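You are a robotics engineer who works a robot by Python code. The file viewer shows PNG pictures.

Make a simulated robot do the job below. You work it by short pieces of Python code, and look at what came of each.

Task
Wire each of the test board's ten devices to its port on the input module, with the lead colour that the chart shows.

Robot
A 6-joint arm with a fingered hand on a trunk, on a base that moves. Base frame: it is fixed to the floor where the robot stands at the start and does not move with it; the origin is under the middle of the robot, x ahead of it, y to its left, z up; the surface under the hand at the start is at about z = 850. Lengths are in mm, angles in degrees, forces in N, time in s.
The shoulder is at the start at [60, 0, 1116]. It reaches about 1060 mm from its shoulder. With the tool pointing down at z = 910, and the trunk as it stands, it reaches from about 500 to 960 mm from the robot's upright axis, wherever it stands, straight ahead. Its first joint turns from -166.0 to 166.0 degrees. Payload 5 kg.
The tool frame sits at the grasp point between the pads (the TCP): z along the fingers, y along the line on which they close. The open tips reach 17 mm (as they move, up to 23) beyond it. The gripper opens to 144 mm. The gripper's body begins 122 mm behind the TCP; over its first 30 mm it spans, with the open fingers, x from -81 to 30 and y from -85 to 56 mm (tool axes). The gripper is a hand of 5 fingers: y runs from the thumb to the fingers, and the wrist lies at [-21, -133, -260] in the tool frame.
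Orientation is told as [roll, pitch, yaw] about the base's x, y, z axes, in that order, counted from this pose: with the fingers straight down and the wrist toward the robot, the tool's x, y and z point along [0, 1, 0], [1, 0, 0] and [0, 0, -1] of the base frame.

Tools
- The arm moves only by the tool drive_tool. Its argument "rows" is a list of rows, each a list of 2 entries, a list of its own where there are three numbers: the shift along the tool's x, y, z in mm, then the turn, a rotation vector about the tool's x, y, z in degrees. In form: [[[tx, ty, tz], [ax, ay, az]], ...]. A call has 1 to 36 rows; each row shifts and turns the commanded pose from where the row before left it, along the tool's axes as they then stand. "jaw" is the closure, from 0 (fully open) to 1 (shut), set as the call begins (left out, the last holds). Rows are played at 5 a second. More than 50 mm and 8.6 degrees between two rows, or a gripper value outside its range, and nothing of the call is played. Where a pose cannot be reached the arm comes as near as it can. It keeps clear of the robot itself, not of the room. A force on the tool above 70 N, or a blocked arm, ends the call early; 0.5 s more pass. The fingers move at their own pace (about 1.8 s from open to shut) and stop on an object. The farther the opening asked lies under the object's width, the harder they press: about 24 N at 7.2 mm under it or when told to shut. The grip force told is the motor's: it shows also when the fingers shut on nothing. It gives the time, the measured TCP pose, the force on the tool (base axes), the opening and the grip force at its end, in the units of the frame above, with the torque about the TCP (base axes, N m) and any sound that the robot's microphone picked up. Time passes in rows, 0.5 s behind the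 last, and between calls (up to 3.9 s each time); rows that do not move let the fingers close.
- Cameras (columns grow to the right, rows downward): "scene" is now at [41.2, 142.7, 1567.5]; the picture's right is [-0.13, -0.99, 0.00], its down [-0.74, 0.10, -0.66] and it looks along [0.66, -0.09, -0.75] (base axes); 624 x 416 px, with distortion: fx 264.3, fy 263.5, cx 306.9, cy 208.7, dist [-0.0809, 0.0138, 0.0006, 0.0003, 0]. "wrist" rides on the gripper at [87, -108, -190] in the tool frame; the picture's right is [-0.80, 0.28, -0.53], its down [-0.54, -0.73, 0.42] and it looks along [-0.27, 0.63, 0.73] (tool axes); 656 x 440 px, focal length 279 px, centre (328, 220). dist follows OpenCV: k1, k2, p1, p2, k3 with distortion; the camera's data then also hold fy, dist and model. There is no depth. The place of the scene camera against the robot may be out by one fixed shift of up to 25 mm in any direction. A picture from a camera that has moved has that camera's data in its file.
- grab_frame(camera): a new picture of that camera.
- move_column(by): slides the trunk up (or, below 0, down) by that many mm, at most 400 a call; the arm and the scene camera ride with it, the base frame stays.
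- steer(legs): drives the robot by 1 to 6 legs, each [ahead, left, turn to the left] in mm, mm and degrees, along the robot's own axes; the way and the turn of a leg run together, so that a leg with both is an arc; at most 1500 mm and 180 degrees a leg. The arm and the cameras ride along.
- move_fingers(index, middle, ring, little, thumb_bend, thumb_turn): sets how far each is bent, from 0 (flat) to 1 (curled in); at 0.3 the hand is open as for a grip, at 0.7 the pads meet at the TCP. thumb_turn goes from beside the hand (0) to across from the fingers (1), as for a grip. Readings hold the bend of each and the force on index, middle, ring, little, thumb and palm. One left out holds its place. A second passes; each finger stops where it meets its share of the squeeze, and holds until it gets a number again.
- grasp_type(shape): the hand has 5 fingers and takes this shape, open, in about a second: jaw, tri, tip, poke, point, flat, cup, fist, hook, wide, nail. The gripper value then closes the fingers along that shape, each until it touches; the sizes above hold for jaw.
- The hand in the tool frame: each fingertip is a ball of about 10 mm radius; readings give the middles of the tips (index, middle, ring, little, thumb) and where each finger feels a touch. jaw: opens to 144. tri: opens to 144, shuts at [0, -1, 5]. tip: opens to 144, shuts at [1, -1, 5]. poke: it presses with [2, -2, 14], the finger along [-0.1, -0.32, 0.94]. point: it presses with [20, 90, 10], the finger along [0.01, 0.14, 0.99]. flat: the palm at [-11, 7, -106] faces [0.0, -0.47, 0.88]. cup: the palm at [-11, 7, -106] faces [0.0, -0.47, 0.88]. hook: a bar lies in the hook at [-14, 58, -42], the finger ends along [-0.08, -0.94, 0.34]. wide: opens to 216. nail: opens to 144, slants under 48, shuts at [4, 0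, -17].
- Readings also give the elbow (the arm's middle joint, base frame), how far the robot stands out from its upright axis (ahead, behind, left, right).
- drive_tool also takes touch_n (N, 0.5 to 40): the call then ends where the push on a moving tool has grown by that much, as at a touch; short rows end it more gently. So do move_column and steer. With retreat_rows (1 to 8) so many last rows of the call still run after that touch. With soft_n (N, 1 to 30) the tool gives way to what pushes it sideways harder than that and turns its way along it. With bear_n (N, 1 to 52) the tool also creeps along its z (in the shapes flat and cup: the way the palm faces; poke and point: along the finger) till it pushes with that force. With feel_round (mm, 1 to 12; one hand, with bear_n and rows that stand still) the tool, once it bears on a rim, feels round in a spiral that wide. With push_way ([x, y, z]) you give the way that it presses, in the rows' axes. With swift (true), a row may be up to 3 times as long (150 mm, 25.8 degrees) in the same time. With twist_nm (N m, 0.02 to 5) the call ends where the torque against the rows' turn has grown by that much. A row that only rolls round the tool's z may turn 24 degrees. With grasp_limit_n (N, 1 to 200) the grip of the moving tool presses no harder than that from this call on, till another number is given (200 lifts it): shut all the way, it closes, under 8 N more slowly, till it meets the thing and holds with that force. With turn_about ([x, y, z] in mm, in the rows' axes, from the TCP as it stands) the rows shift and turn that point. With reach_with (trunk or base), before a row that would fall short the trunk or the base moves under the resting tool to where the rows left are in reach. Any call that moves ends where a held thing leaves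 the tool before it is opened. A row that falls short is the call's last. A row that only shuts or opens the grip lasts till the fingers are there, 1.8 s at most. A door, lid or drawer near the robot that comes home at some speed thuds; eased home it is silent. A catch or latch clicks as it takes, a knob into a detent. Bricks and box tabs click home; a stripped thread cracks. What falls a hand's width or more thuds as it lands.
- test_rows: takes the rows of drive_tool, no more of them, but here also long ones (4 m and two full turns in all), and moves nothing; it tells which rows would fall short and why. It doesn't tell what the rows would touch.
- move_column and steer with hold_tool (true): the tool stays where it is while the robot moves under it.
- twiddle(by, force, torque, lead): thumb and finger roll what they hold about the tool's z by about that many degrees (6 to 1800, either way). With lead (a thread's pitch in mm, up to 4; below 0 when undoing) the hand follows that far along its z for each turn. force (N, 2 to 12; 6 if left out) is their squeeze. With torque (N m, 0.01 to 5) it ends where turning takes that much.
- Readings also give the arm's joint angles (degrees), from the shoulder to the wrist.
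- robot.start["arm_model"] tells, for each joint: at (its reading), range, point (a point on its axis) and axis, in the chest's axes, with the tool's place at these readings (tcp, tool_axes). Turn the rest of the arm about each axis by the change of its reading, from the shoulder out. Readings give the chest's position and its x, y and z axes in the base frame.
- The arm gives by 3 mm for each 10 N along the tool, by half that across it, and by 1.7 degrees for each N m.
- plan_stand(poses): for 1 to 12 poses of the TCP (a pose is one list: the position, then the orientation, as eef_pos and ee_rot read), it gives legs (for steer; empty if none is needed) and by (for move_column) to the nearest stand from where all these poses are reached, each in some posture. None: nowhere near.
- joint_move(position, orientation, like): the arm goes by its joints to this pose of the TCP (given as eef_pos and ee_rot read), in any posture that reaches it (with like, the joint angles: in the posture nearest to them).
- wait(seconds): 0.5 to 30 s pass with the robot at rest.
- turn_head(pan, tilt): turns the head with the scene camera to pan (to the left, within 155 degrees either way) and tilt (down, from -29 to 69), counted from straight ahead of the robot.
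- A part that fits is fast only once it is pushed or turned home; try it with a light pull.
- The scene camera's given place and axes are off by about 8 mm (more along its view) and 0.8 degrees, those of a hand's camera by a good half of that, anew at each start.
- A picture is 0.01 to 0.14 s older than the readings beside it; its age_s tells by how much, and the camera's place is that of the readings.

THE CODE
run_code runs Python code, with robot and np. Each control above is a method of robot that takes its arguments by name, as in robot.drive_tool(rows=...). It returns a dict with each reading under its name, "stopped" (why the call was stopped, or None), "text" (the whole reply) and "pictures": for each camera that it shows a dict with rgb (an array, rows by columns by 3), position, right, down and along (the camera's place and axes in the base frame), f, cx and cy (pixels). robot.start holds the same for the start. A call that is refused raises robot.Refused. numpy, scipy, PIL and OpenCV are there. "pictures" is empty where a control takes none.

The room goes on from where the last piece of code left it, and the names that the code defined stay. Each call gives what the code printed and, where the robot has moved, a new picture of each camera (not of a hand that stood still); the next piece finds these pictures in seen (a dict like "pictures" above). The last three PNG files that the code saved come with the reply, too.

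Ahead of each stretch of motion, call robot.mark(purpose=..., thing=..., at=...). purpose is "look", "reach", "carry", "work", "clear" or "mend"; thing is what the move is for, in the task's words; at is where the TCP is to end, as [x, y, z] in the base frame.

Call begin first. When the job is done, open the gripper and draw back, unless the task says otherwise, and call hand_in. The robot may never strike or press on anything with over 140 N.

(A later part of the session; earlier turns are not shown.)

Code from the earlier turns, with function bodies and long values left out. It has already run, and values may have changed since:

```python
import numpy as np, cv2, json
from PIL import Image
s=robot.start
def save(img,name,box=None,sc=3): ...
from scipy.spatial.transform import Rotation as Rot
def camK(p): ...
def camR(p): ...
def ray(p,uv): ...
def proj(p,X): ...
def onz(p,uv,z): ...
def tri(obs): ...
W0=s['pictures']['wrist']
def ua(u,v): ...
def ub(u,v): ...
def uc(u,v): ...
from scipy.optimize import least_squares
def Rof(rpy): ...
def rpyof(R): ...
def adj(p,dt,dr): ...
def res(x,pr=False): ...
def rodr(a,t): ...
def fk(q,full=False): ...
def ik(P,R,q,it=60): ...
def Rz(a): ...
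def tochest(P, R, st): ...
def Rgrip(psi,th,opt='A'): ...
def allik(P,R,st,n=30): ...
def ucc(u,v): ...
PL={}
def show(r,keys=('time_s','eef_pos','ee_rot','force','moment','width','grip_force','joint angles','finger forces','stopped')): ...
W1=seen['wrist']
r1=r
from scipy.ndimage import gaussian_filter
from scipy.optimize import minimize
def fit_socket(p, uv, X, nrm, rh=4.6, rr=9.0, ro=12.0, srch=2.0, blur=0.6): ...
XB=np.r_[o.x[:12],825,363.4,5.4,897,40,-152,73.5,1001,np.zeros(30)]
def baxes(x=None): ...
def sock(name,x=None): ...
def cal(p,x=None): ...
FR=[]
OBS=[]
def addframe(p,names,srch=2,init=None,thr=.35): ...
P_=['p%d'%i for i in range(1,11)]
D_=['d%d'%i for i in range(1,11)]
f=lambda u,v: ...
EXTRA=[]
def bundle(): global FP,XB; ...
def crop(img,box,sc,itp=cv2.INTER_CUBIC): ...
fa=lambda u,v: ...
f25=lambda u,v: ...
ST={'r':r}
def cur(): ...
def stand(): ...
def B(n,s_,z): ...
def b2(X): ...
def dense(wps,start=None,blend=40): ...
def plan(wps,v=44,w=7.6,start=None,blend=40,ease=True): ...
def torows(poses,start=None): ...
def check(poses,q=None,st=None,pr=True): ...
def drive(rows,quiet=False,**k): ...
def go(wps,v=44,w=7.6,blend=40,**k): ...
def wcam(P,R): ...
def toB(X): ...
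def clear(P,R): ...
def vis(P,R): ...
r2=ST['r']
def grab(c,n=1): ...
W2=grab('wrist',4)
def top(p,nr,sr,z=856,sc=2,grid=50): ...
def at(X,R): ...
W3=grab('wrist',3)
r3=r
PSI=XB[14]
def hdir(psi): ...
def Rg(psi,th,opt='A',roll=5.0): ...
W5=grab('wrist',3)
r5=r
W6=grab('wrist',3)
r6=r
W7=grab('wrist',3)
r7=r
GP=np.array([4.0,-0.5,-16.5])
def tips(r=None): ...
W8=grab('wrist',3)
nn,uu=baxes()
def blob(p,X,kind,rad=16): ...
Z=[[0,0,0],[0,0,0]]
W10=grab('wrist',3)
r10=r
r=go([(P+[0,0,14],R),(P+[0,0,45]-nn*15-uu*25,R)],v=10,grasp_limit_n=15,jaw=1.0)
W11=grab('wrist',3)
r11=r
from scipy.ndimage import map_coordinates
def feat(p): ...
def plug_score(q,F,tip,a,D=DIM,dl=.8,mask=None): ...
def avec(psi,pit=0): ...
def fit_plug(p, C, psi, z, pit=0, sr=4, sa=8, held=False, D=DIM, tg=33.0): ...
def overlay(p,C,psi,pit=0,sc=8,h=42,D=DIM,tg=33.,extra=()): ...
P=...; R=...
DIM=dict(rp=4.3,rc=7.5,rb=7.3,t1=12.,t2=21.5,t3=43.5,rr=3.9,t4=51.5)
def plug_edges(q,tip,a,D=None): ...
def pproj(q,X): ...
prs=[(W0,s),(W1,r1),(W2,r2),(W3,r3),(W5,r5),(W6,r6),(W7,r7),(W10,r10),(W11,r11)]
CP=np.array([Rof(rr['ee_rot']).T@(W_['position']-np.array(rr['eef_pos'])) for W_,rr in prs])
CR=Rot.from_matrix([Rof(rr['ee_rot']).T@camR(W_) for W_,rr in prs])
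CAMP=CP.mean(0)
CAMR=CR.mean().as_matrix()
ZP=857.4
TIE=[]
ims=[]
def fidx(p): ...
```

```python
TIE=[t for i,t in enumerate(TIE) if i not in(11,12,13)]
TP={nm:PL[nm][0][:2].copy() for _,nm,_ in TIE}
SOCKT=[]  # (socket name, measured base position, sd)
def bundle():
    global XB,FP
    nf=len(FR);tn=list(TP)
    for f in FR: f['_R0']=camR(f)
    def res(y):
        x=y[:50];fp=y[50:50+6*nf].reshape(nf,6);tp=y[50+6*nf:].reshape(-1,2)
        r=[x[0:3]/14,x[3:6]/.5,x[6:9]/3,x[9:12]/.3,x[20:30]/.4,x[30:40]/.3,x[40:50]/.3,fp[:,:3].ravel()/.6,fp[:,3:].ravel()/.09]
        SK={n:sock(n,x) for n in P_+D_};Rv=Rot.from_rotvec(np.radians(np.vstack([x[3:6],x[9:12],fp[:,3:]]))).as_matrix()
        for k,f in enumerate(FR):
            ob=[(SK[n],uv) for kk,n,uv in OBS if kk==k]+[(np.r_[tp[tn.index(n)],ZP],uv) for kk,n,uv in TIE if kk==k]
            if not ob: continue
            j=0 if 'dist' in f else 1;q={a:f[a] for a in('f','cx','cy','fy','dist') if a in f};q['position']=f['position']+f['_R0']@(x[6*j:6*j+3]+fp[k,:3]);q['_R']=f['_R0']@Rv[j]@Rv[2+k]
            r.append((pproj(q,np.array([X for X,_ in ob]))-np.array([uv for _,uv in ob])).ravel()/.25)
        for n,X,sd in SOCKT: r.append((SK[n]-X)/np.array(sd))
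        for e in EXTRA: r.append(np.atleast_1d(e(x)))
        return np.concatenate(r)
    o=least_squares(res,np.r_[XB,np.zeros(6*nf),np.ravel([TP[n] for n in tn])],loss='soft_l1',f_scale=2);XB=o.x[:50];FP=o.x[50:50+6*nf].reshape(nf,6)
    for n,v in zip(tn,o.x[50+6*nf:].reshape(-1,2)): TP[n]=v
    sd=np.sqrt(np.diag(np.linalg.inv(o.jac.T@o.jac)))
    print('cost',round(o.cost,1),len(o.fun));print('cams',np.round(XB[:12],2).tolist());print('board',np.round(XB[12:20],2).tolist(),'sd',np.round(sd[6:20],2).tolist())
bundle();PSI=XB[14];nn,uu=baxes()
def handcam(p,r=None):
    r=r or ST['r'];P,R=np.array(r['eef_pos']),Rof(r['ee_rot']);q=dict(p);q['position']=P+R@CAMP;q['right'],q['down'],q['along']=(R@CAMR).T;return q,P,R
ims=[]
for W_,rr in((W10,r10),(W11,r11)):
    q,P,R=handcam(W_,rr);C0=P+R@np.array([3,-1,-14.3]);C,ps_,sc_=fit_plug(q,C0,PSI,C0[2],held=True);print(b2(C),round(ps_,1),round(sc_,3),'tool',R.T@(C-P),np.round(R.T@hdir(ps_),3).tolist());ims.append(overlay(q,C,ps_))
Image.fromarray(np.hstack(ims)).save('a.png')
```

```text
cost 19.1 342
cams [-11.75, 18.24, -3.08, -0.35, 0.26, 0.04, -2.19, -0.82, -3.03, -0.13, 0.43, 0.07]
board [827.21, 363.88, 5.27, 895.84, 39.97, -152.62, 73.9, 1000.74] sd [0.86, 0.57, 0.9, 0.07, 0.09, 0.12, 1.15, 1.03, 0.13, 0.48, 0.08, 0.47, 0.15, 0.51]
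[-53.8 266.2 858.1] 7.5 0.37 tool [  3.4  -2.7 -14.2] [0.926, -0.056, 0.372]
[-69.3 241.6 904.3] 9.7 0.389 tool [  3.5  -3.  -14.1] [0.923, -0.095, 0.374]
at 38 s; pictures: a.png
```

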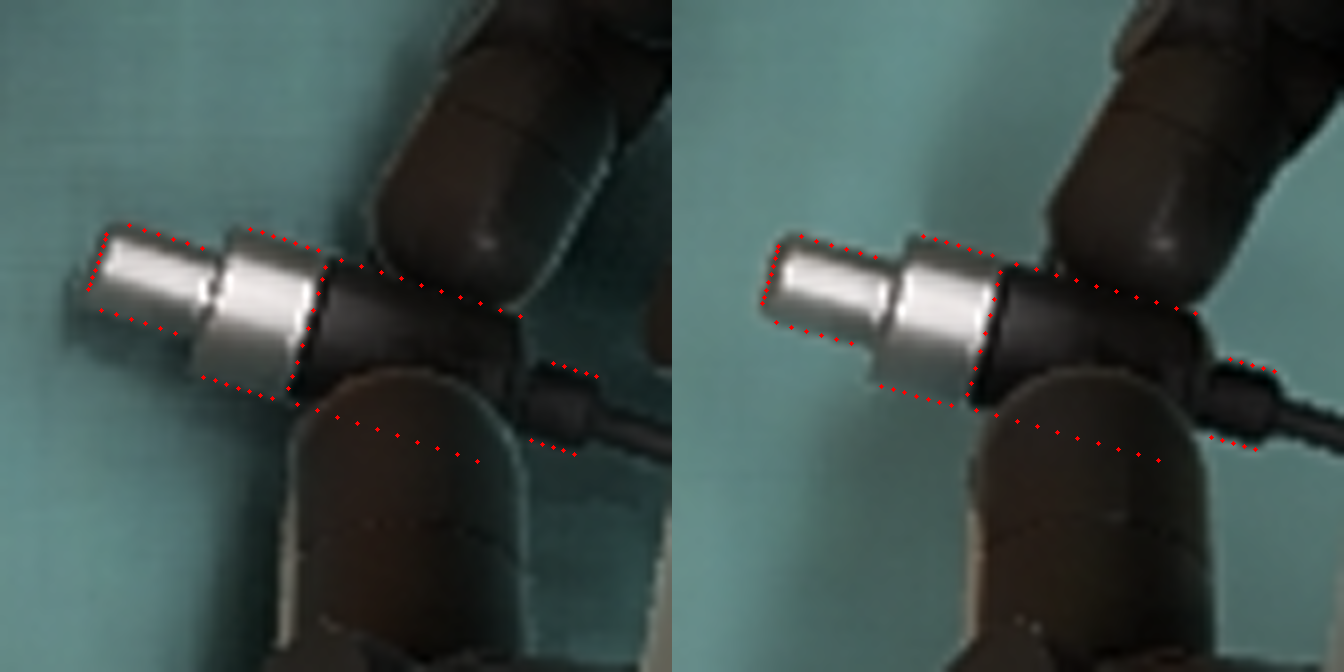

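```python
HOLD={}
def sethold(P,R,C,a): HOLD['c']=R.T@(C-P);HOLD['a']=R.T@a
def alignR(R,a_tool,tgt):
    a=R@a_tool;v=np.cross(a,tgt);sn=np.linalg.norm(v)
    return R if sn<1e-9 else Rot.from_rotvec(v/sn*np.arctan2(sn,a@tgt)).as_matrix()@R
def tip_pose(X,R):
    return (X-R@(HOLD['c']+33*HOLD['a']),R)
def tipnow():
    P,R=cur();return P+R@(HOLD['c']+33*HOLD['a'])
q,P,R=handcam(W11,r11);sethold(P,R,C,hdir(ps_))
Ri=alignR(R,HOLD['a'],nn)
wps=[tip_pose(B(-70,190,990),Ri),tip_pose(B(-70,50,985),Ri),tip_pose(sock('p1')-nn*40+[0,0,8],Ri),tip_pose(sock('p1')-nn*15,Ri)]
r=go(wps,v=35);tips();print(b2(tipnow()))
W12=grab('wrist',3);r12=r;q,P,R=handcam(W12)
C0=P+R@HOLD['c'];C,ps_,sc_=fit_plug(q,C0,PSI,C0[2],held=True,sr=2,sa=4);print(b2(C),round(ps_,1),round(sc_,3),'tool',R.T@(C-P),np.round(R.T@hdir(ps_),3).tolist())
Image.fromarray(overlay(q,C,ps_,h=70,sc=7,extra=[sock('p1'),sock('p2'),sock('p3')])).save('a.png')
```

```text
n 12 end q [-20.0, 45.0, 83.0, -70.0, 74.0, 131.0] max err 0.0 min sv 0.29 max dq 4.9 qmin [-21.0, 25.0, 83.0, -75.0, 50.0, 125.0] qmax [3.0, 45.0, 103.0, -70.0, 74.0, 132.0]
{'time_s': 41.3, 'eef_pos': [785.1, 354.3, 883.0], 'ee_rot': [21.8, -0.2, -90.1], 'force': [0.5, 0.1, 1.0], 'moment': [-0.03, -0.01, 0.0], 'width': 6.9, 'grip_force': 6.9, 'joint angles': [-19.7, 45.2, 0.0, 82.4, -69.8, 73.7, 129.7], 'finger forces': [5.7, 0.1, 0.0, 0.0, 5.8, 0.0], 'stopped': None}
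miss [ 3.7 -2.1  1.5] [0.2, 0.3, 0.05]
tipsB [array([-44.8,  18.5, 899.1]), array([-45.3, -11.8, 901.2])] tool [5.2, 13.0, -15.2] [3.0, -17.1, -18.5] touch [[4.0, 6.7, -13.5], None, None, None, [4.2, -8.2, -15.0]] touchB [array([-44.7,  12.2, 897. ]), array([-43.7,  -2.7, 898.5])]
[-11.5   2.5 897.2]
[-43.7   2.3 897.4] 3.4 0.381 tool [  4.2  -3.2 -13.8] [0.927, -0.06, 0.37]
at 43 s; pictures: scene, wrist, a.png
```

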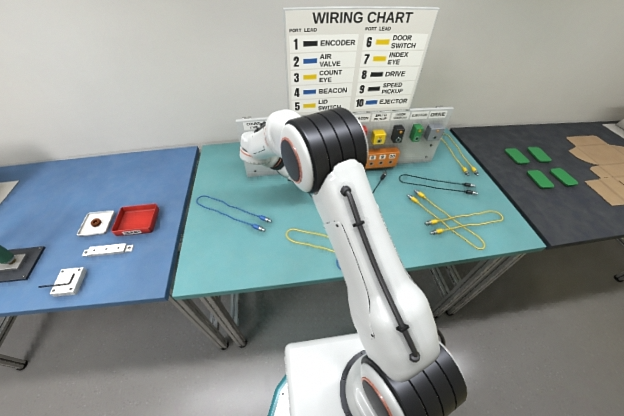

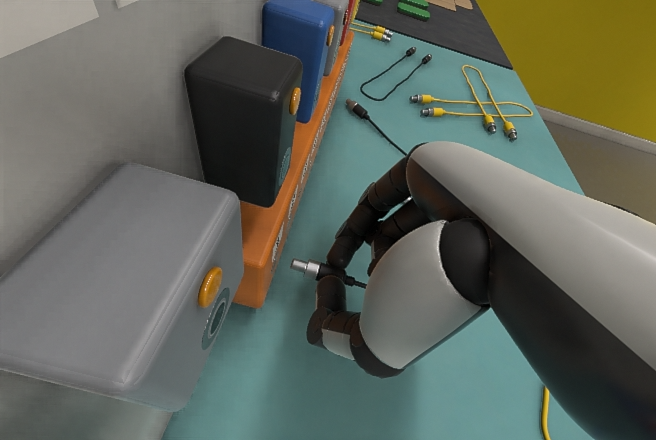

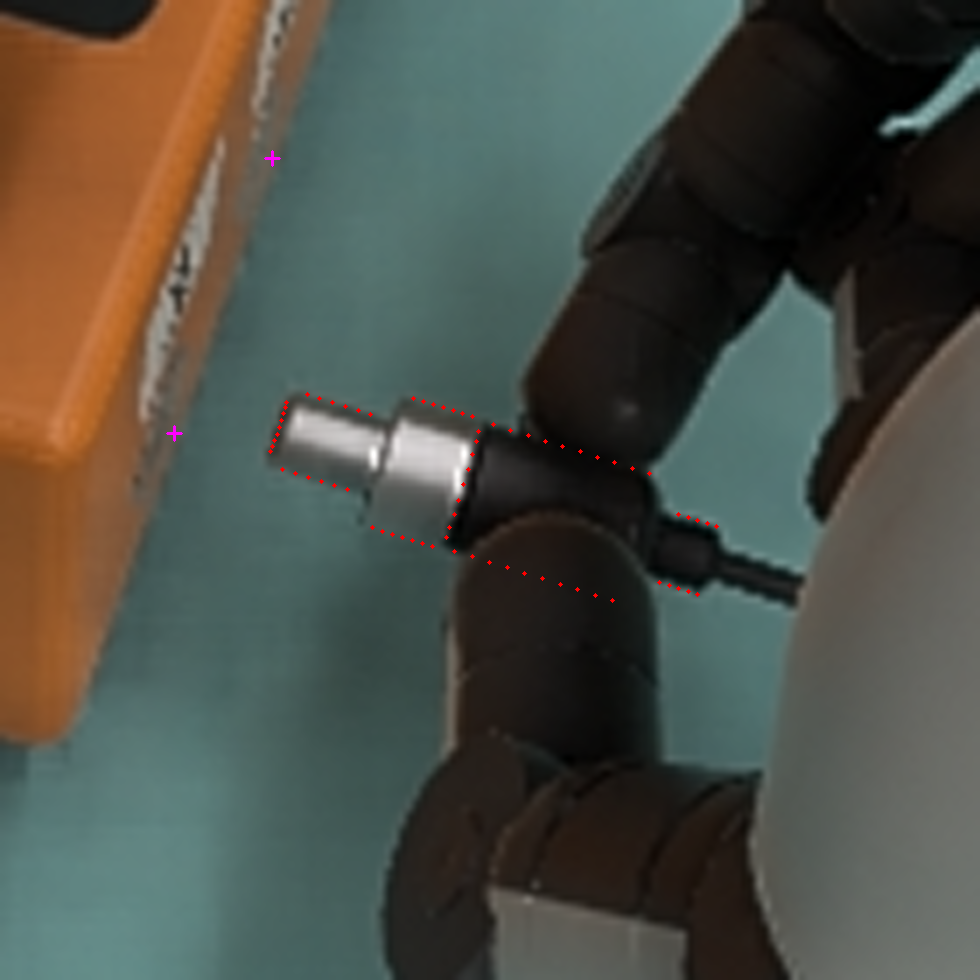

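```python
sethold(P,R,C,hdir(ps_));Ri=alignR(R,HOLD['a'],nn);S_=sock('p1')
r=go([tip_pose(S_-nn*5,Ri)],v=5,grasp_limit_n=25,jaw=1.0);print('tip',b2(tipnow()))
robot.mark(purpose='work',thing='black lead, first plug into port 1',at=tip_pose(S_+nn*12,Ri)[0].tolist())
r=go([tip_pose(S_-nn*2,Ri),tip_pose(S_+nn*13,Ri)],v=2.5,blend=2,touch_n=4.0);print('tip',b2(tipnow()));tips();print(r['text'][-300:])
W13=grab('wrist',3);q,P,R=handcam(W13)
Image.fromarray(overlay(q,P+R@HOLD['c'],PSI,h=70,sc=7,extra=[sock('p1'),sock('p2'),sock('p3')])).save('a.png')
```

```text
n 3 end q [-20.0, 46.0, 82.0, -70.0, 72.0, 129.0] max err 0.0001 min sv 0.32 max dq 0.8 qmin [-20.0, 46.0, 82.0, -70.0, 72.0, 129.0] qmax [-20.0, 46.0, 82.0, -70.0, 73.0, 130.0]
{'time_s': 48.3, 'eef_pos': [788.6, 359.4, 881.1], 'ee_rot': [21.9, 0.1, -88.4], 'force': [0.9, 0.8, -0.6], 'moment': [-0.01, 0.0, 0.04], 'width': 6.0, 'grip_force': 10.5, 'joint angles': [-19.6, 45.6, 0.0, 82.2, -69.8, 72.0, 129.6], 'finger forces': [9.7, 0.0, 0.0, 0.1, 10.0, 0.1], 'stopped': None}
miss [-2.1  2.3 -0.4] [0.3, -0.09, -0.22]
tip [ -6.9  -2.2 895.6]
n 10 end q [-19.0, 48.0, 77.0, -70.0, 73.0, 127.0] max err 0.0 min sv 0.3 max dq 0.6 qmin [-20.0, 46.0, 77.0, -70.0, 72.0, 127.0] qmax [-19.0, 48.0, 82.0, -70.0, 73.0, 130.0]
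{'time_s': 50.1, 'eef_pos': [797.5, 357.4, 879.9], 'ee_rot': [22.0, -0.6, -88.4], 'force': [-0.6, 0.3, -0.8], 'moment': [0.0, -0.02, 0.03], 'width': 5.9, 'grip_force': 15.5, 'joint angles': [-19.3, 46.8, 0.0, 80.3, -70.3, 72.7, 128.7], 'finger forces': [13.5, 0.0, 0.0, 0.0, 13.7, 0.1], 'stopped': "stopped in row 7: the force on the tool changed by as much as was asked; the commanded pose now lies on the row's line, as far along as the tool got"}
miss [-11.1  -1.4  -1.6] [-0.39, -0.21, -0.22]
tip [  1.7   0.4 894.4]
tipsB [array([-32.3,  16.2, 895.3]), array([-32.9, -13.5, 898.1])] tool [4.5, 12.7, -14.7] [3.4, -16.8, -18.5] touch [[3.0, 6.2, -14.1], None, None, None, [3.8, -7.9, -15.1]] touchB [array([-33.1,   9.6, 894.2]), array([-31.8,  -4.5, 895.2])]
position: [40.0, 217.1, 1116.1]
chest axes: [[0.9955, 0.0943, -0.0015], [-0.0943, 0.9955, -0.0009], [0.0014, 0.0011, 1.0]]
head pan, tilt: [-7.8, 48.6]
stopped in row 7: the force on the tool changed by as much as was asked; the commanded pose now lies on the row's line, as far along as the tool got
at 50 s; pictures: scene, wrist, a.png
```

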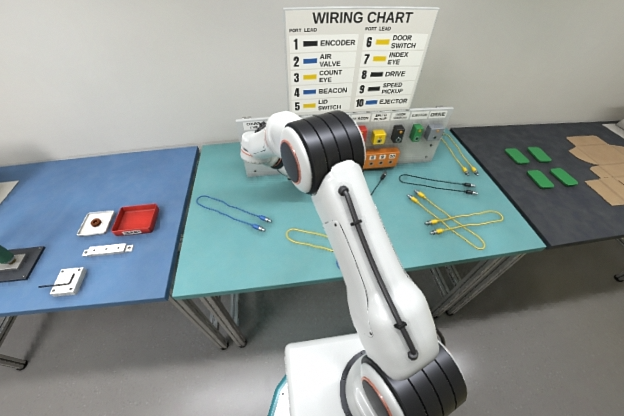

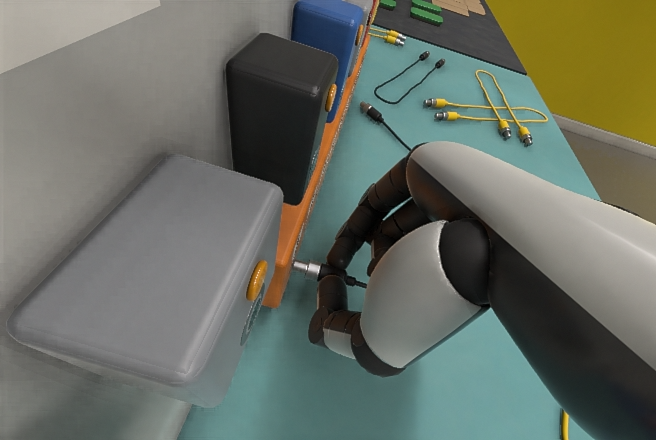

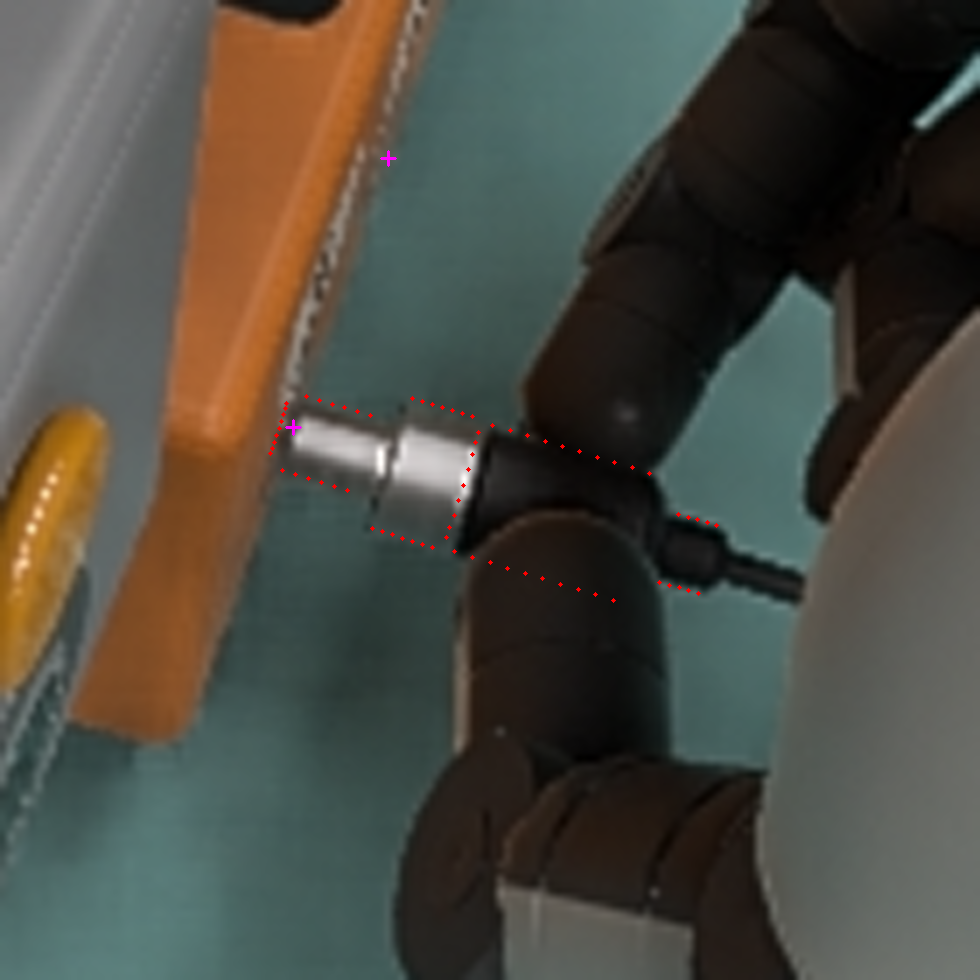

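```python
P,R=cur()
r=drive([Z]*5,bear_n=12,feel_round=4,push_way=(R.T@nn).tolist());print('tip',b2(tipnow()));tips();print(r['text'][-500:])
W13=grab('wrist',3);q,P,R=handcam(W13)
Image.fromarray(overlay(q,P+R@HOLD['c'],PSI,h=70,sc=7,extra=[sock('p1'),sock('p2'),sock('p3')])).save('a.png')
```

```text
{'time_s': 55.9, 'eef_pos': [810.9, 354.4, 880.1], 'ee_rot': [25.3, 0.4, -88.1], 'force': [-4.1, -0.7, 0.7], 'moment': [0.01, -0.05, -0.01], 'width': 5.0, 'grip_force': 23.9, 'joint angles': [-18.8, 46.9, 0.0, 80.9, -71.7, 69.3, 133.3], 'finger forces': [19.8, 0.0, 0.0, 0.0, 20.6, 0.1], 'stopped': 'stopped in row 5: it sank and bears again, or is held from two sides; the commanded pose is now the measured one'}
tip [ 13.9   4.6 896.5]
tipsB [array([-20.1,  20.6, 895.2]), array([-18.4,  -7.7, 899. ])] tool [4.5, 12.7, -14.7] [6.0, -15.7, -17.9] touch [[3.0, 5.1, -10.0], None, None, None, [2.3, -8.0, -8.4]] touchB [array([-19. ,  13. , 890.4]), array([-18.1,  -0.1, 888.7])]
llow a turn about the tool's z of: [110.0, -80.0]
the tool went since the first touch: [12.9, -1.7, 0.2]
trunk travel left (down, up): [-525.0, 65.0]
robot x, y, heading: [38.7, 217.1, 5.4]
stands out: [798.0, 319.0, 319.0, 319.0]
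chest position: [39.9, 217.0, 1116.2]
chest axes: [[0.9955, 0.0944, -0.0013], [-0.0944, 0.9955, -0.0009], [0.0012, 0.001, 1.0]]
head pan, tilt: [-7.8, 48.6]
stopped in row 5: it sank and bears again, or is held from two sides; the commanded pose is now the measured one
at 56 s; pictures: scene, wrist, a.png
```

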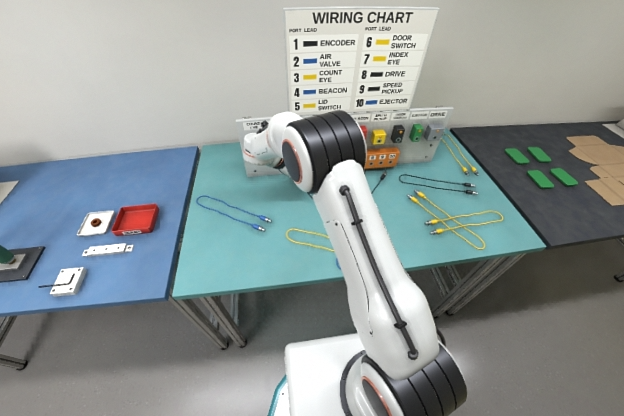

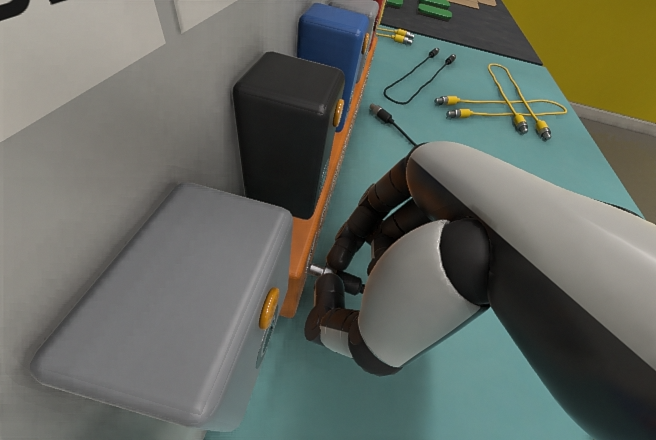

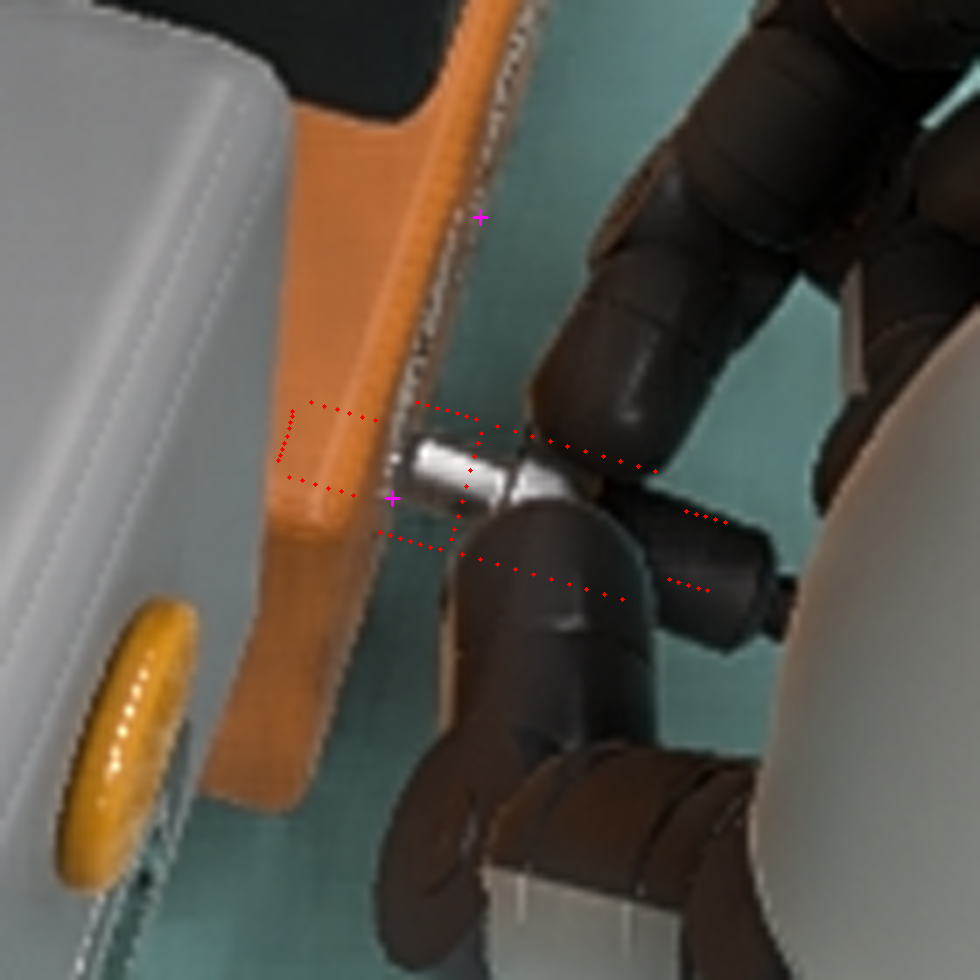

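```python
robot.mark(purpose='mend',thing='black lead, first plug',at=(P-nn*40).tolist())
r13=ST['r'];P,R=cur()
r=go([(P-nn*40,R)],v=15);tips()
W14=grab('wrist',3);r14=r;q,P,R=handcam(W14)
Image.fromarray(overlay(q,P+R@HOLD['c'],PSI,h=90,sc=7,extra=[sock('p1'),sock('p2'),sock('p3')])).save('a.png')
```

```text
n 4 end q [-20.0, 42.0, 90.0, -73.0, 67.0, 139.0] max err 0.0002 min sv 0.32 max dq 3.2 qmin [-20.0, 42.0, 83.0, -73.0, 67.0, 135.0] qmax [-19.0, 46.0, 90.0, -72.0, 69.0, 139.0]
{'time_s': 57.1, 'eef_pos': [771.9, 350.9, 880.5], 'ee_rot': [25.3, 0.4, -88.1], 'force': [-0.6, 0.3, -0.2], 'moment': [0.01, 0.01, -0.04], 'width': 5.1, 'grip_force': 11.3, 'joint angles': [-20.0, 41.7, 0.0, 90.2, -72.7, 67.2, 138.5], 'finger forces': [8.4, 0.0, 0.1, 0.0, 8.4, 0.0], 'stopped': None}
miss [0.8 0.2 0.4] [-0.0, 0.0, -0.0]
tipsB [array([-58.8,  18.8, 897.2]), array([-57.6,  -7.8, 899.4])] tool [5.5, 11.0, -16.0] [6.0, -15.7, -17.9] touch [[2.7, 5.4, -11.8], None, None, None, [2.9, -7.7, -11.2]] touchB [array([-59.2,  13.2, 892.3]), array([-58. ,   0.1, 891.9])]
at 59 s; pictures: scene, wrist, a.png
```

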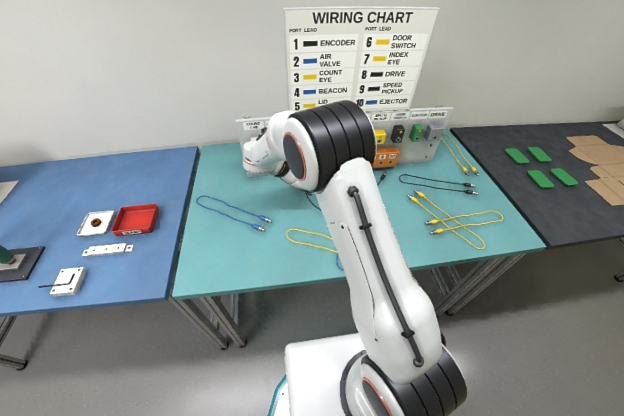

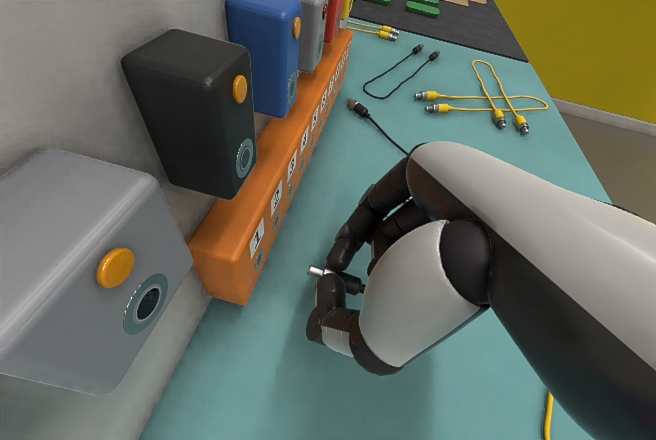

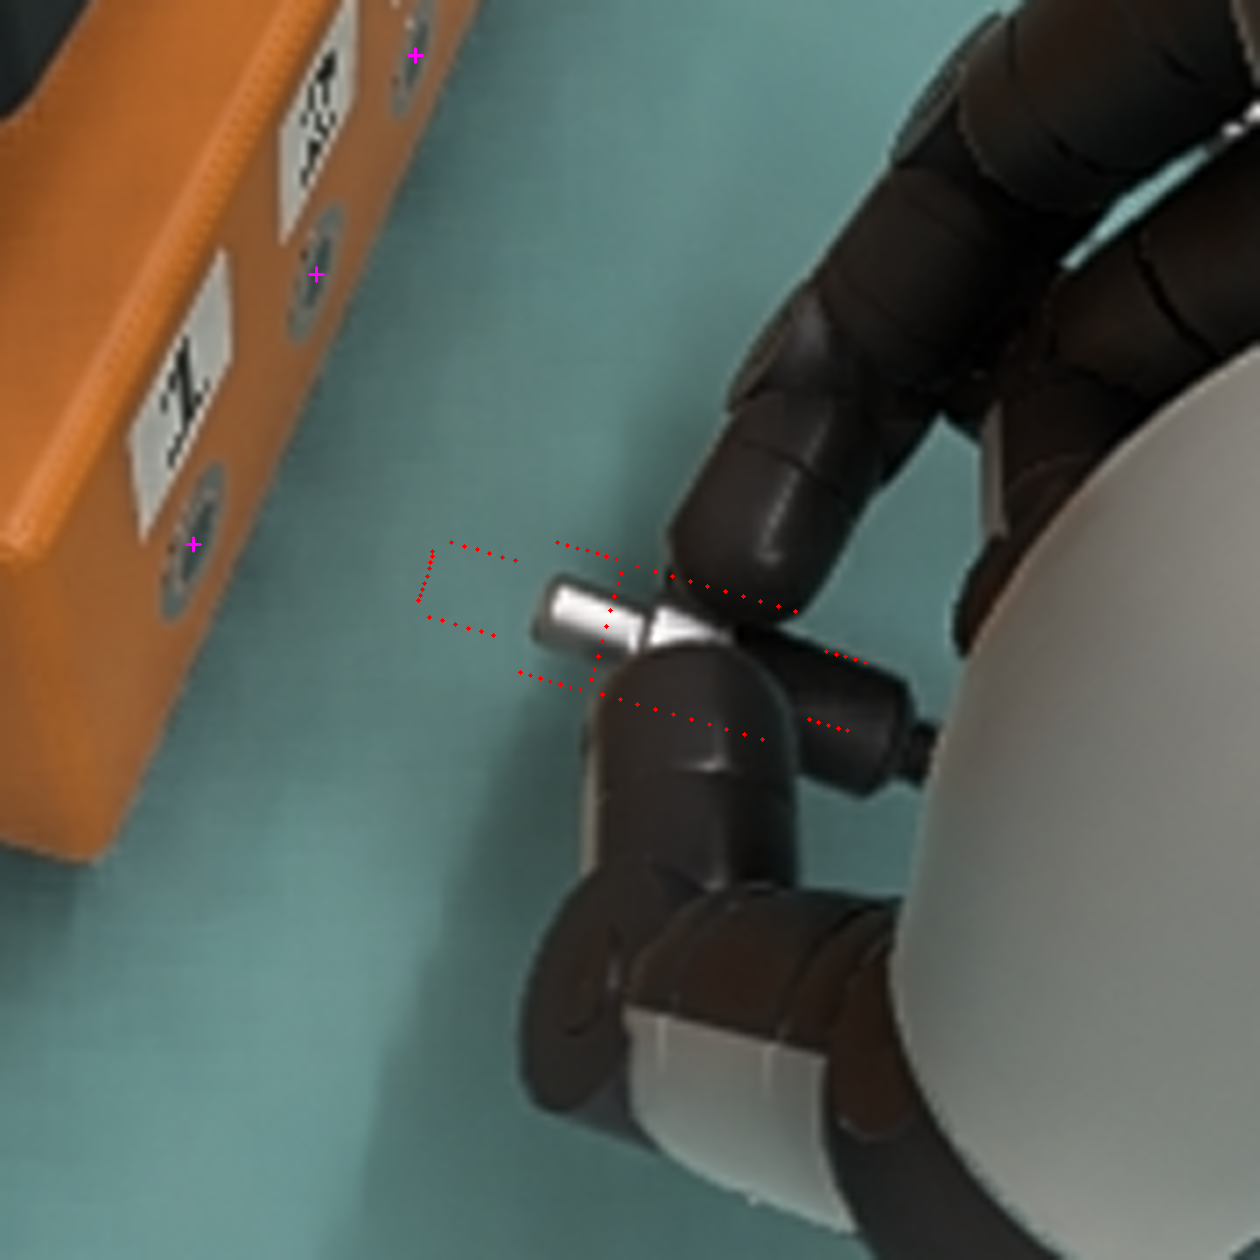

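```python
LOG=[]
def drive(rows,quiet=False,**k):
    r0=ST['r'];r=robot.drive_tool(rows=rows,**k);ST['r']=r;LOG.append((r0,rows,k,r))
    if not quiet: print('t',r['time_s'],'rot',r['ee_rot'],'F',r['force'],'Fm',r.get('mean force'),'M',r['moment'],'w',r['width'],'g',r['grip_force'],'ff',[r['finger forces'][i] for i in(0,4)],'stop',(r['stopped'] or '')[:70],[(k_,v) for k_,v in r.items() if 'sound' in k_ or 'went' in k_ or 'hear' in k_])
    return r
def go(wps,v=44,w=7.6,blend=40,pr=False,**k):
    poses=plan(wps,v,w,blend=blend);o=check(poses,pr=pr)
    assert max(x[1] for x in o)<2e-3,'unreachable'
    rows=torows(poses)
    while rows:
        r=drive(rows[:36],**k);rows=rows[36:]
        if r['stopped']: break
    return r
def tips(r=None):
    r=r or ST['r'];P=np.array(r['eef_pos']);R=Rof(r['ee_rot'])
    print('TCP',b2(P),'tipsB',*[b2(P+R@np.array(r['fingertips'][i])) for i in(0,4)],'touch',[t for t in (r.get('touch') or []) if t],'B',*[b2(P+R@np.array(t)) for t in (r.get('touch') or []) if t])
Rk=Rg(PSI-2,22,roll=0)
r=go([at(B(-62,5,868),Rk)],v=15);tips()
P,R=cur();r=go([(P+[0,0,-10],R)],v=3,touch_n=2.5);tips()
P,R=cur();r=drive([Z,Z],jaw=0.82)
W15=grab('wrist',3);r15=r;q,P,R=handcam(W15)
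C,ps_,sc_=fit_plug(q,P+R@GP-nn*14,PSI,ZP,sr=6,sa=12);print(b2(C),ps_,sc_);Image.fromarray(overlay(q,C,ps_,h=60)).save('a.png')
```

```text
t 60.2 rot [21.8, 0.0, -86.9] F [0.4, 0.3, -0.1] Fm None M [-0.01, -0.01, 0.01] w 4.3 g 10.4 ff [8.1, 8.4] stop  []
TCP [-58.9   6.3 850.3] tipsB [-60.6  18.3 866.5] [-59.8  -9.2 869.1] touch [[3.0, 4.8, -13.0], [3.3, -7.7, -10.9]] B [-61.2  11.  863.5] [-59.6  -1.4 861.6]
t 61.5 rot [21.8, 0.0, -86.9] F [0.1, -0.3, 1.8] Fm None M [0.0, 0.02, 0.01] w 3.5 g 13.9 ff [13.4, 12.8] stop stopped in row 3: the force on the tool changed by as much as was aske []
TCP [-58.    6.2 849.2] tipsB [-59.1  17.4 865.2] [-58.9  -9.3 868. ] touch [[2.3, 5.0, -11.5], [2.6, -7.8, -11.3]] B [-60.3  11.1 860.7] [-59.5  -1.7 860.7]
t 63.7 rot [21.8, 0.0, -86.9] F [-0.3, -0.4, 1.0] Fm [0.05, 0.0, 0.63] M [0.02, 0.02, -0.01] w 27.5 g 0.0 ff [0.1, 0.0] stop  []
[-67.8   3.1 857.4] 27.222785114770268 0.4356264954975861
at 64 s; pictures: scene, wrist, a.png
```

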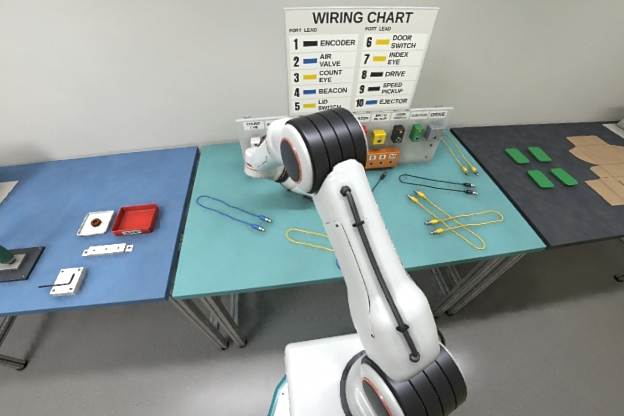

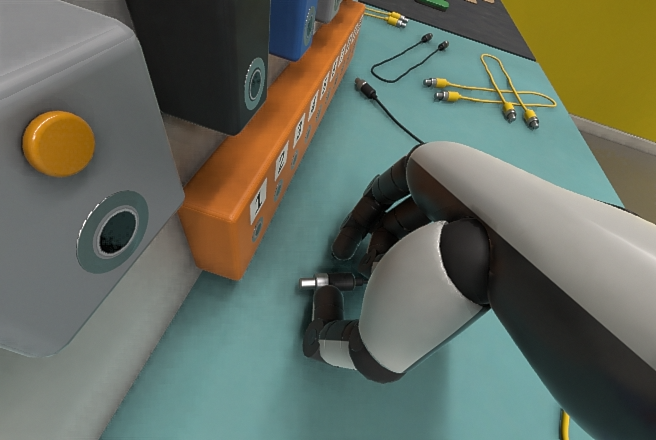

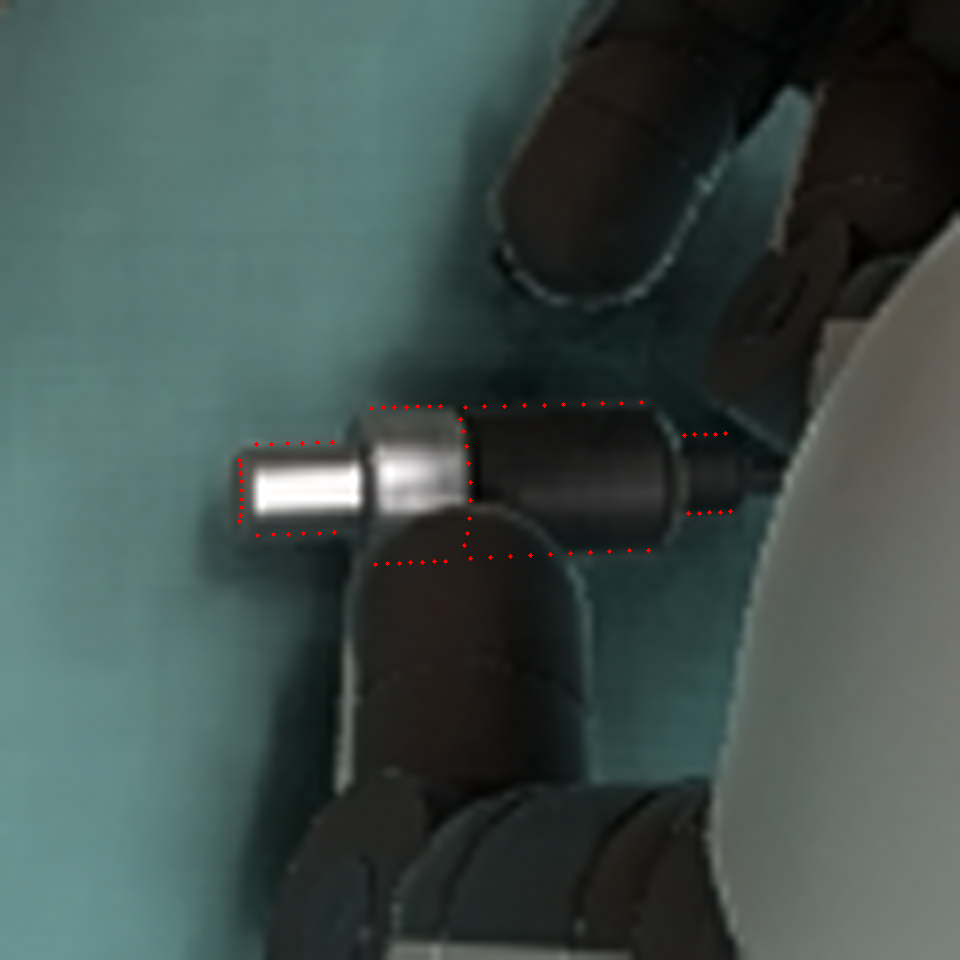

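```python
GP=np.array([3.5,-1.0,-13.3]);TH=22
def fused(p,r=None):
    r=r or ST['r'];P,R=np.array(r['eef_pos']),Rof(r['ee_rot']);R2=camR(p)@CAMR.T;R=Rot.from_matrix([R,R2]).mean().as_matrix();return (P+np.array(p['position'])-R@CAMP)/2,R
def handcam(p,r=None):
    P,R=fused(p,r);q={k:v for k,v in p.items() if k[0]!='_'};q['position']=P+R@CAMP;q['right'],q['down'],q['along']=(R@CAMR).T;return q,P,R
def down(R): return (R.T@np.array([0,0,-1.])).tolist()
def look_held(z=None,psi=None,show=True,extra=()):
    W=grab('wrist',3);q,P,R=handcam(W);C0=P+R@GP;a=R@np.array([np.cos(np.radians(TH)),0,np.sin(np.radians(TH))]);pit=np.degrees(np.arcsin(a[2]))
    C,ps_,sc_=fit_plug(q,C0,np.degrees(np.arctan2(a[1],a[0])),C0[2],pit=pit,held=True,sr=4.5,sa=8);c=R.T@(C-P);at_=R.T@avec(ps_,pit)
    print('held: B',b2(C),'psi',round(ps_,1),'score',round(sc_,2),'tool c',np.round(c,2).tolist(),'yaw in hand',round(-np.degrees(np.arcsin(at_[1])),1))
    if show: Image.fromarray(overlay(q,C,ps_,pit,h=70 if len(extra) else 45,sc=7,extra=extra)).save('a.png')
    return dict(W=W,q=q,P=P,R=R,c=c,a=at_,r=ST['r'])
Rk=Rg(ps_,TH,roll=0);Xk=C-hdir(ps_)*2
robot.mark(purpose='reach',thing='black lead, first plug',at=at(Xk,Rk)[0].tolist())
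r=go([at(Xk+[0,0,4],Rk),at(Xk+[0,0,.5],Rk)],v=8);tips()
r=drive([Z]*7,jaw=1.0,grasp_limit_n=12,bear_n=3,push_way=down(cur()[1]));tips()
H0=look_held()
```

```text
t 65.1 rot [21.9, -0.1, -62.5] F [1.1, 0.2, 0.1] Fm None M [-0.01, -0.04, 0.03] w 27.5 g 0.1 ff [0.0, 0.1] stop  []
TCP [-67.9   1.6 846. ] tipsB [-61.   25.5 861.9] [-80.8 -20.6 862.9] touch [] B
t 68.6 rot [22.0, -0.1, -62.8] F [0.1, -0.2, 2.1] Fm [-0.06, -0.29, 3.04] M [0.0, -0.05, 0.0] w 8.0 g 11.7 ff [10.8, 10.4] stop  []
TCP [-69.1   1.9 843.8] tipsB [-65.8  13.4 860.9] [-78.6 -12.4 861.5] touch [[4.5, 4.8, -14.1], [7.3, -10.1, -12.3]] B [-68.3   6.8 858.6] [-70.9  -8.3 857.9]
held: B [-75.3  -0.3 857.6] psi 25.1 score 0.25 tool c [0.34, -5.15, -14.58] yaw in hand -2.1
at 69 s; pictures: scene, wrist, a.png
```

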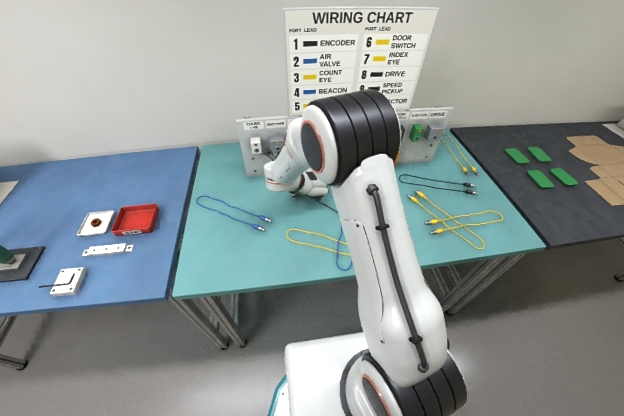

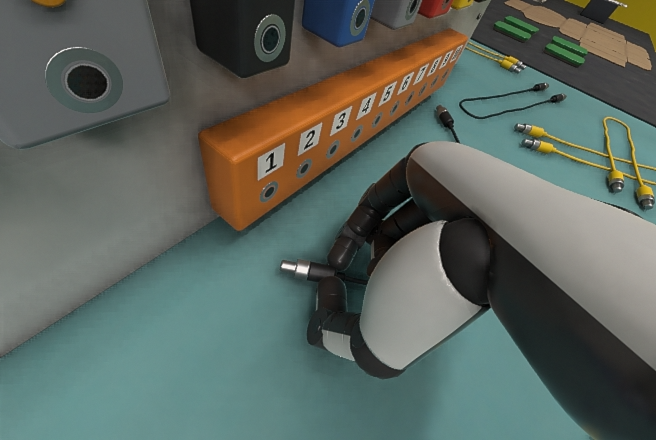

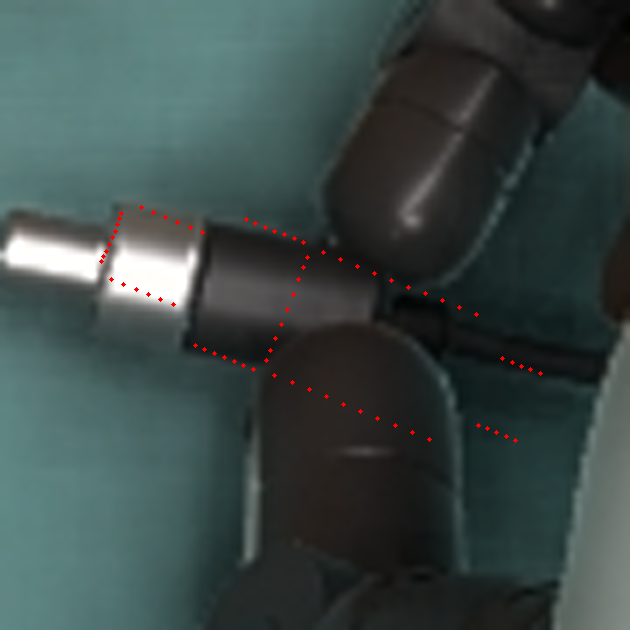

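```python
def fit_held(W,r=None,show=True,extra=(),ref=None,name='a.png'):
    q,P,R=handcam(W,r);a0=np.array([np.cos(np.radians(TH)),0,np.sin(np.radians(TH))]);up=np.array([np.sin(np.radians(TH)),0,-np.cos(np.radians(TH))]);lf=np.array([0,-1.,0])
    qc=cal(q);F=feat(q)
    def pose(x):
        a=a0*np.cos(np.radians(x[2]))+lf*np.sin(np.radians(x[2]));return GP+a0*x[0]+lf*x[1],a
    def f(x):
        c,a=pose(x);return -plug_score(qc,F,P+R@(c+33*a),R@a,mask=lambda P_,K:np.where(K==1,.4,1.))
    cand=sorted([(f([i,j,k]),i,j,k) for i in np.arange(-12,14,1.5) for j in np.arange(-1,6,1.) for k in np.arange(-9,16,3.)])[:5]
    o=min([minimize(f,c[1:],method='Nelder-Mead',options=dict(xatol=.02,fatol=1e-6,initial_simplex=np.array(c[1:])+np.array([[0,0,0],[1,0,0],[0,.7,0],[0,0,2]]))) for c in cand],key=lambda o:o.fun)
    x=o.x;c,a=pose(x);print('held: fwd %.1f left %.2f yaw %.1f (tip left %.2f) score %.2f'%(x[0],x[1],x[2],x[1]+33*np.sin(np.radians(x[2])),-o.fun))
    aw=R@a
    if show: Image.fromarray(overlay(q,P+R@c,np.degrees(np.arctan2(aw[1],aw[0])),np.degrees(np.arcsin(aw[2])),h=80 if len(extra) else 45,sc=7,extra=extra)).save(name)
    return dict(W=W,q=q,P=P,R=R,c=c,a=a,x=x,r=r or ST['r'])
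for W_,rr in((W10,r10),(W11,r11),(W12,r12)): fit_held(W_,rr,show=False)
H0=fit_held(H0['W'],name='b.png');W16=H0['W']
addframe(W16,['p1','p2','p3','p4','p5','d2','d3','d4'],2,thr=.45);addframe(W14,['p1','p2','p3','d2','d3'],2,thr=.45);addframe(W15,['p1','p2','d2','d3'],2,thr=.45);bundle();PSI=XB[14];nn,uu=baxes()
HOLD['c'],HOLD['a']=H0['c'],H0['a'];P,R=cur();Ri=alignR(R,HOLD['a'],nn)
robot.mark(purpose='carry',thing='black lead, first plug to port 1',at=tip_pose(sock('p1')-nn*22,Ri)[0].tolist())
r=go([(P+[0,0,14],R),tip_pose(sock('p1')-nn*34,Ri),tip_pose(sock('p1')-nn*22,Ri)],v=12,w=5,blend=16);tips()
H1=fit_held(grab('wrist',3),extra=[sock('p1'),sock('p2'),sock('p3')])
```

```text
held: fwd -0.5 left 1.32 yaw 3.1 (tip left 3.10) score 0.39
held: fwd -0.2 left 1.57 yaw 5.4 (tip left 4.67) score 0.42
held: fwd 0.4 left 1.82 yaw 3.4 (tip left 3.75) score 0.41
held: fwd 7.5 left 3.81 yaw 7.1 (tip left 7.90) score 0.39
p1 [ 0.6 -1. ] 0.21 | p2 [ 0.2 -0.8] 0.12 | p3 [ 0.1 -0.4] 0.11 | p4 [-0.1 -0.3] 0.09 | p5 [-0.2 -0. ] 0.12 | d2 [ 4.9 -0.8] 0.28 | d3 [ 0.9 -0.9] 0.5 | 
p1 [0.5 1.1] 0.22 | p2 [0.4 0.9] 0.21 | p3 [0.3 1. ] 0.29 | d2 [1.1 3.2] 0.27 | d3 [0.7 1.6] 0.49 | 
p1 [-0.6  0.3] 0.27 | p2 [-0.6  0.1] 0.25 | d2 [-3.6  2.3] 0.39 | d3 [-0.7  0.6] 0.58 | 
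cost 24.9 386
cams [-12.52, 18.36, -3.09, -0.32, 0.28, 0.06, -3.12, -0.92, -3.22, -0.11, 0.5, 0.09]
board [827.96, 364.12, 5.25, 895.88, 39.98, -152.88, 73.95, 1000.75] sd [0.74, 0.52, 0.76, 0.06, 0.07, 0.08, 0.79, 0.78, 0.09, 0.47, 0.06, 0.36, 0.11, 0.48]
t 70.7 rot [21.7, 0.1, -91.8] F [0.6, 0.6, 0.3] Fm None M [0.02, 0.07, -0.01] w 7.4 g 11.9 ff [8.5, 8.7] stop  []
TCP [-61.1   6.2 882.8] tipsB [-63.7  17.9 899.8] [-63.  -11.8 900.2] touch [[5.9, 4.8, -13.8], [6.6, -8.5, -12.9]] B [-61.3  11.  897.8] [-58.7  -2.1 897.2]
held: fwd 8.7 left 3.88 yaw 9.8 (tip left 9.52) score 0.39
at 71 s; pictures: scene, wrist, b.png, a.png
```

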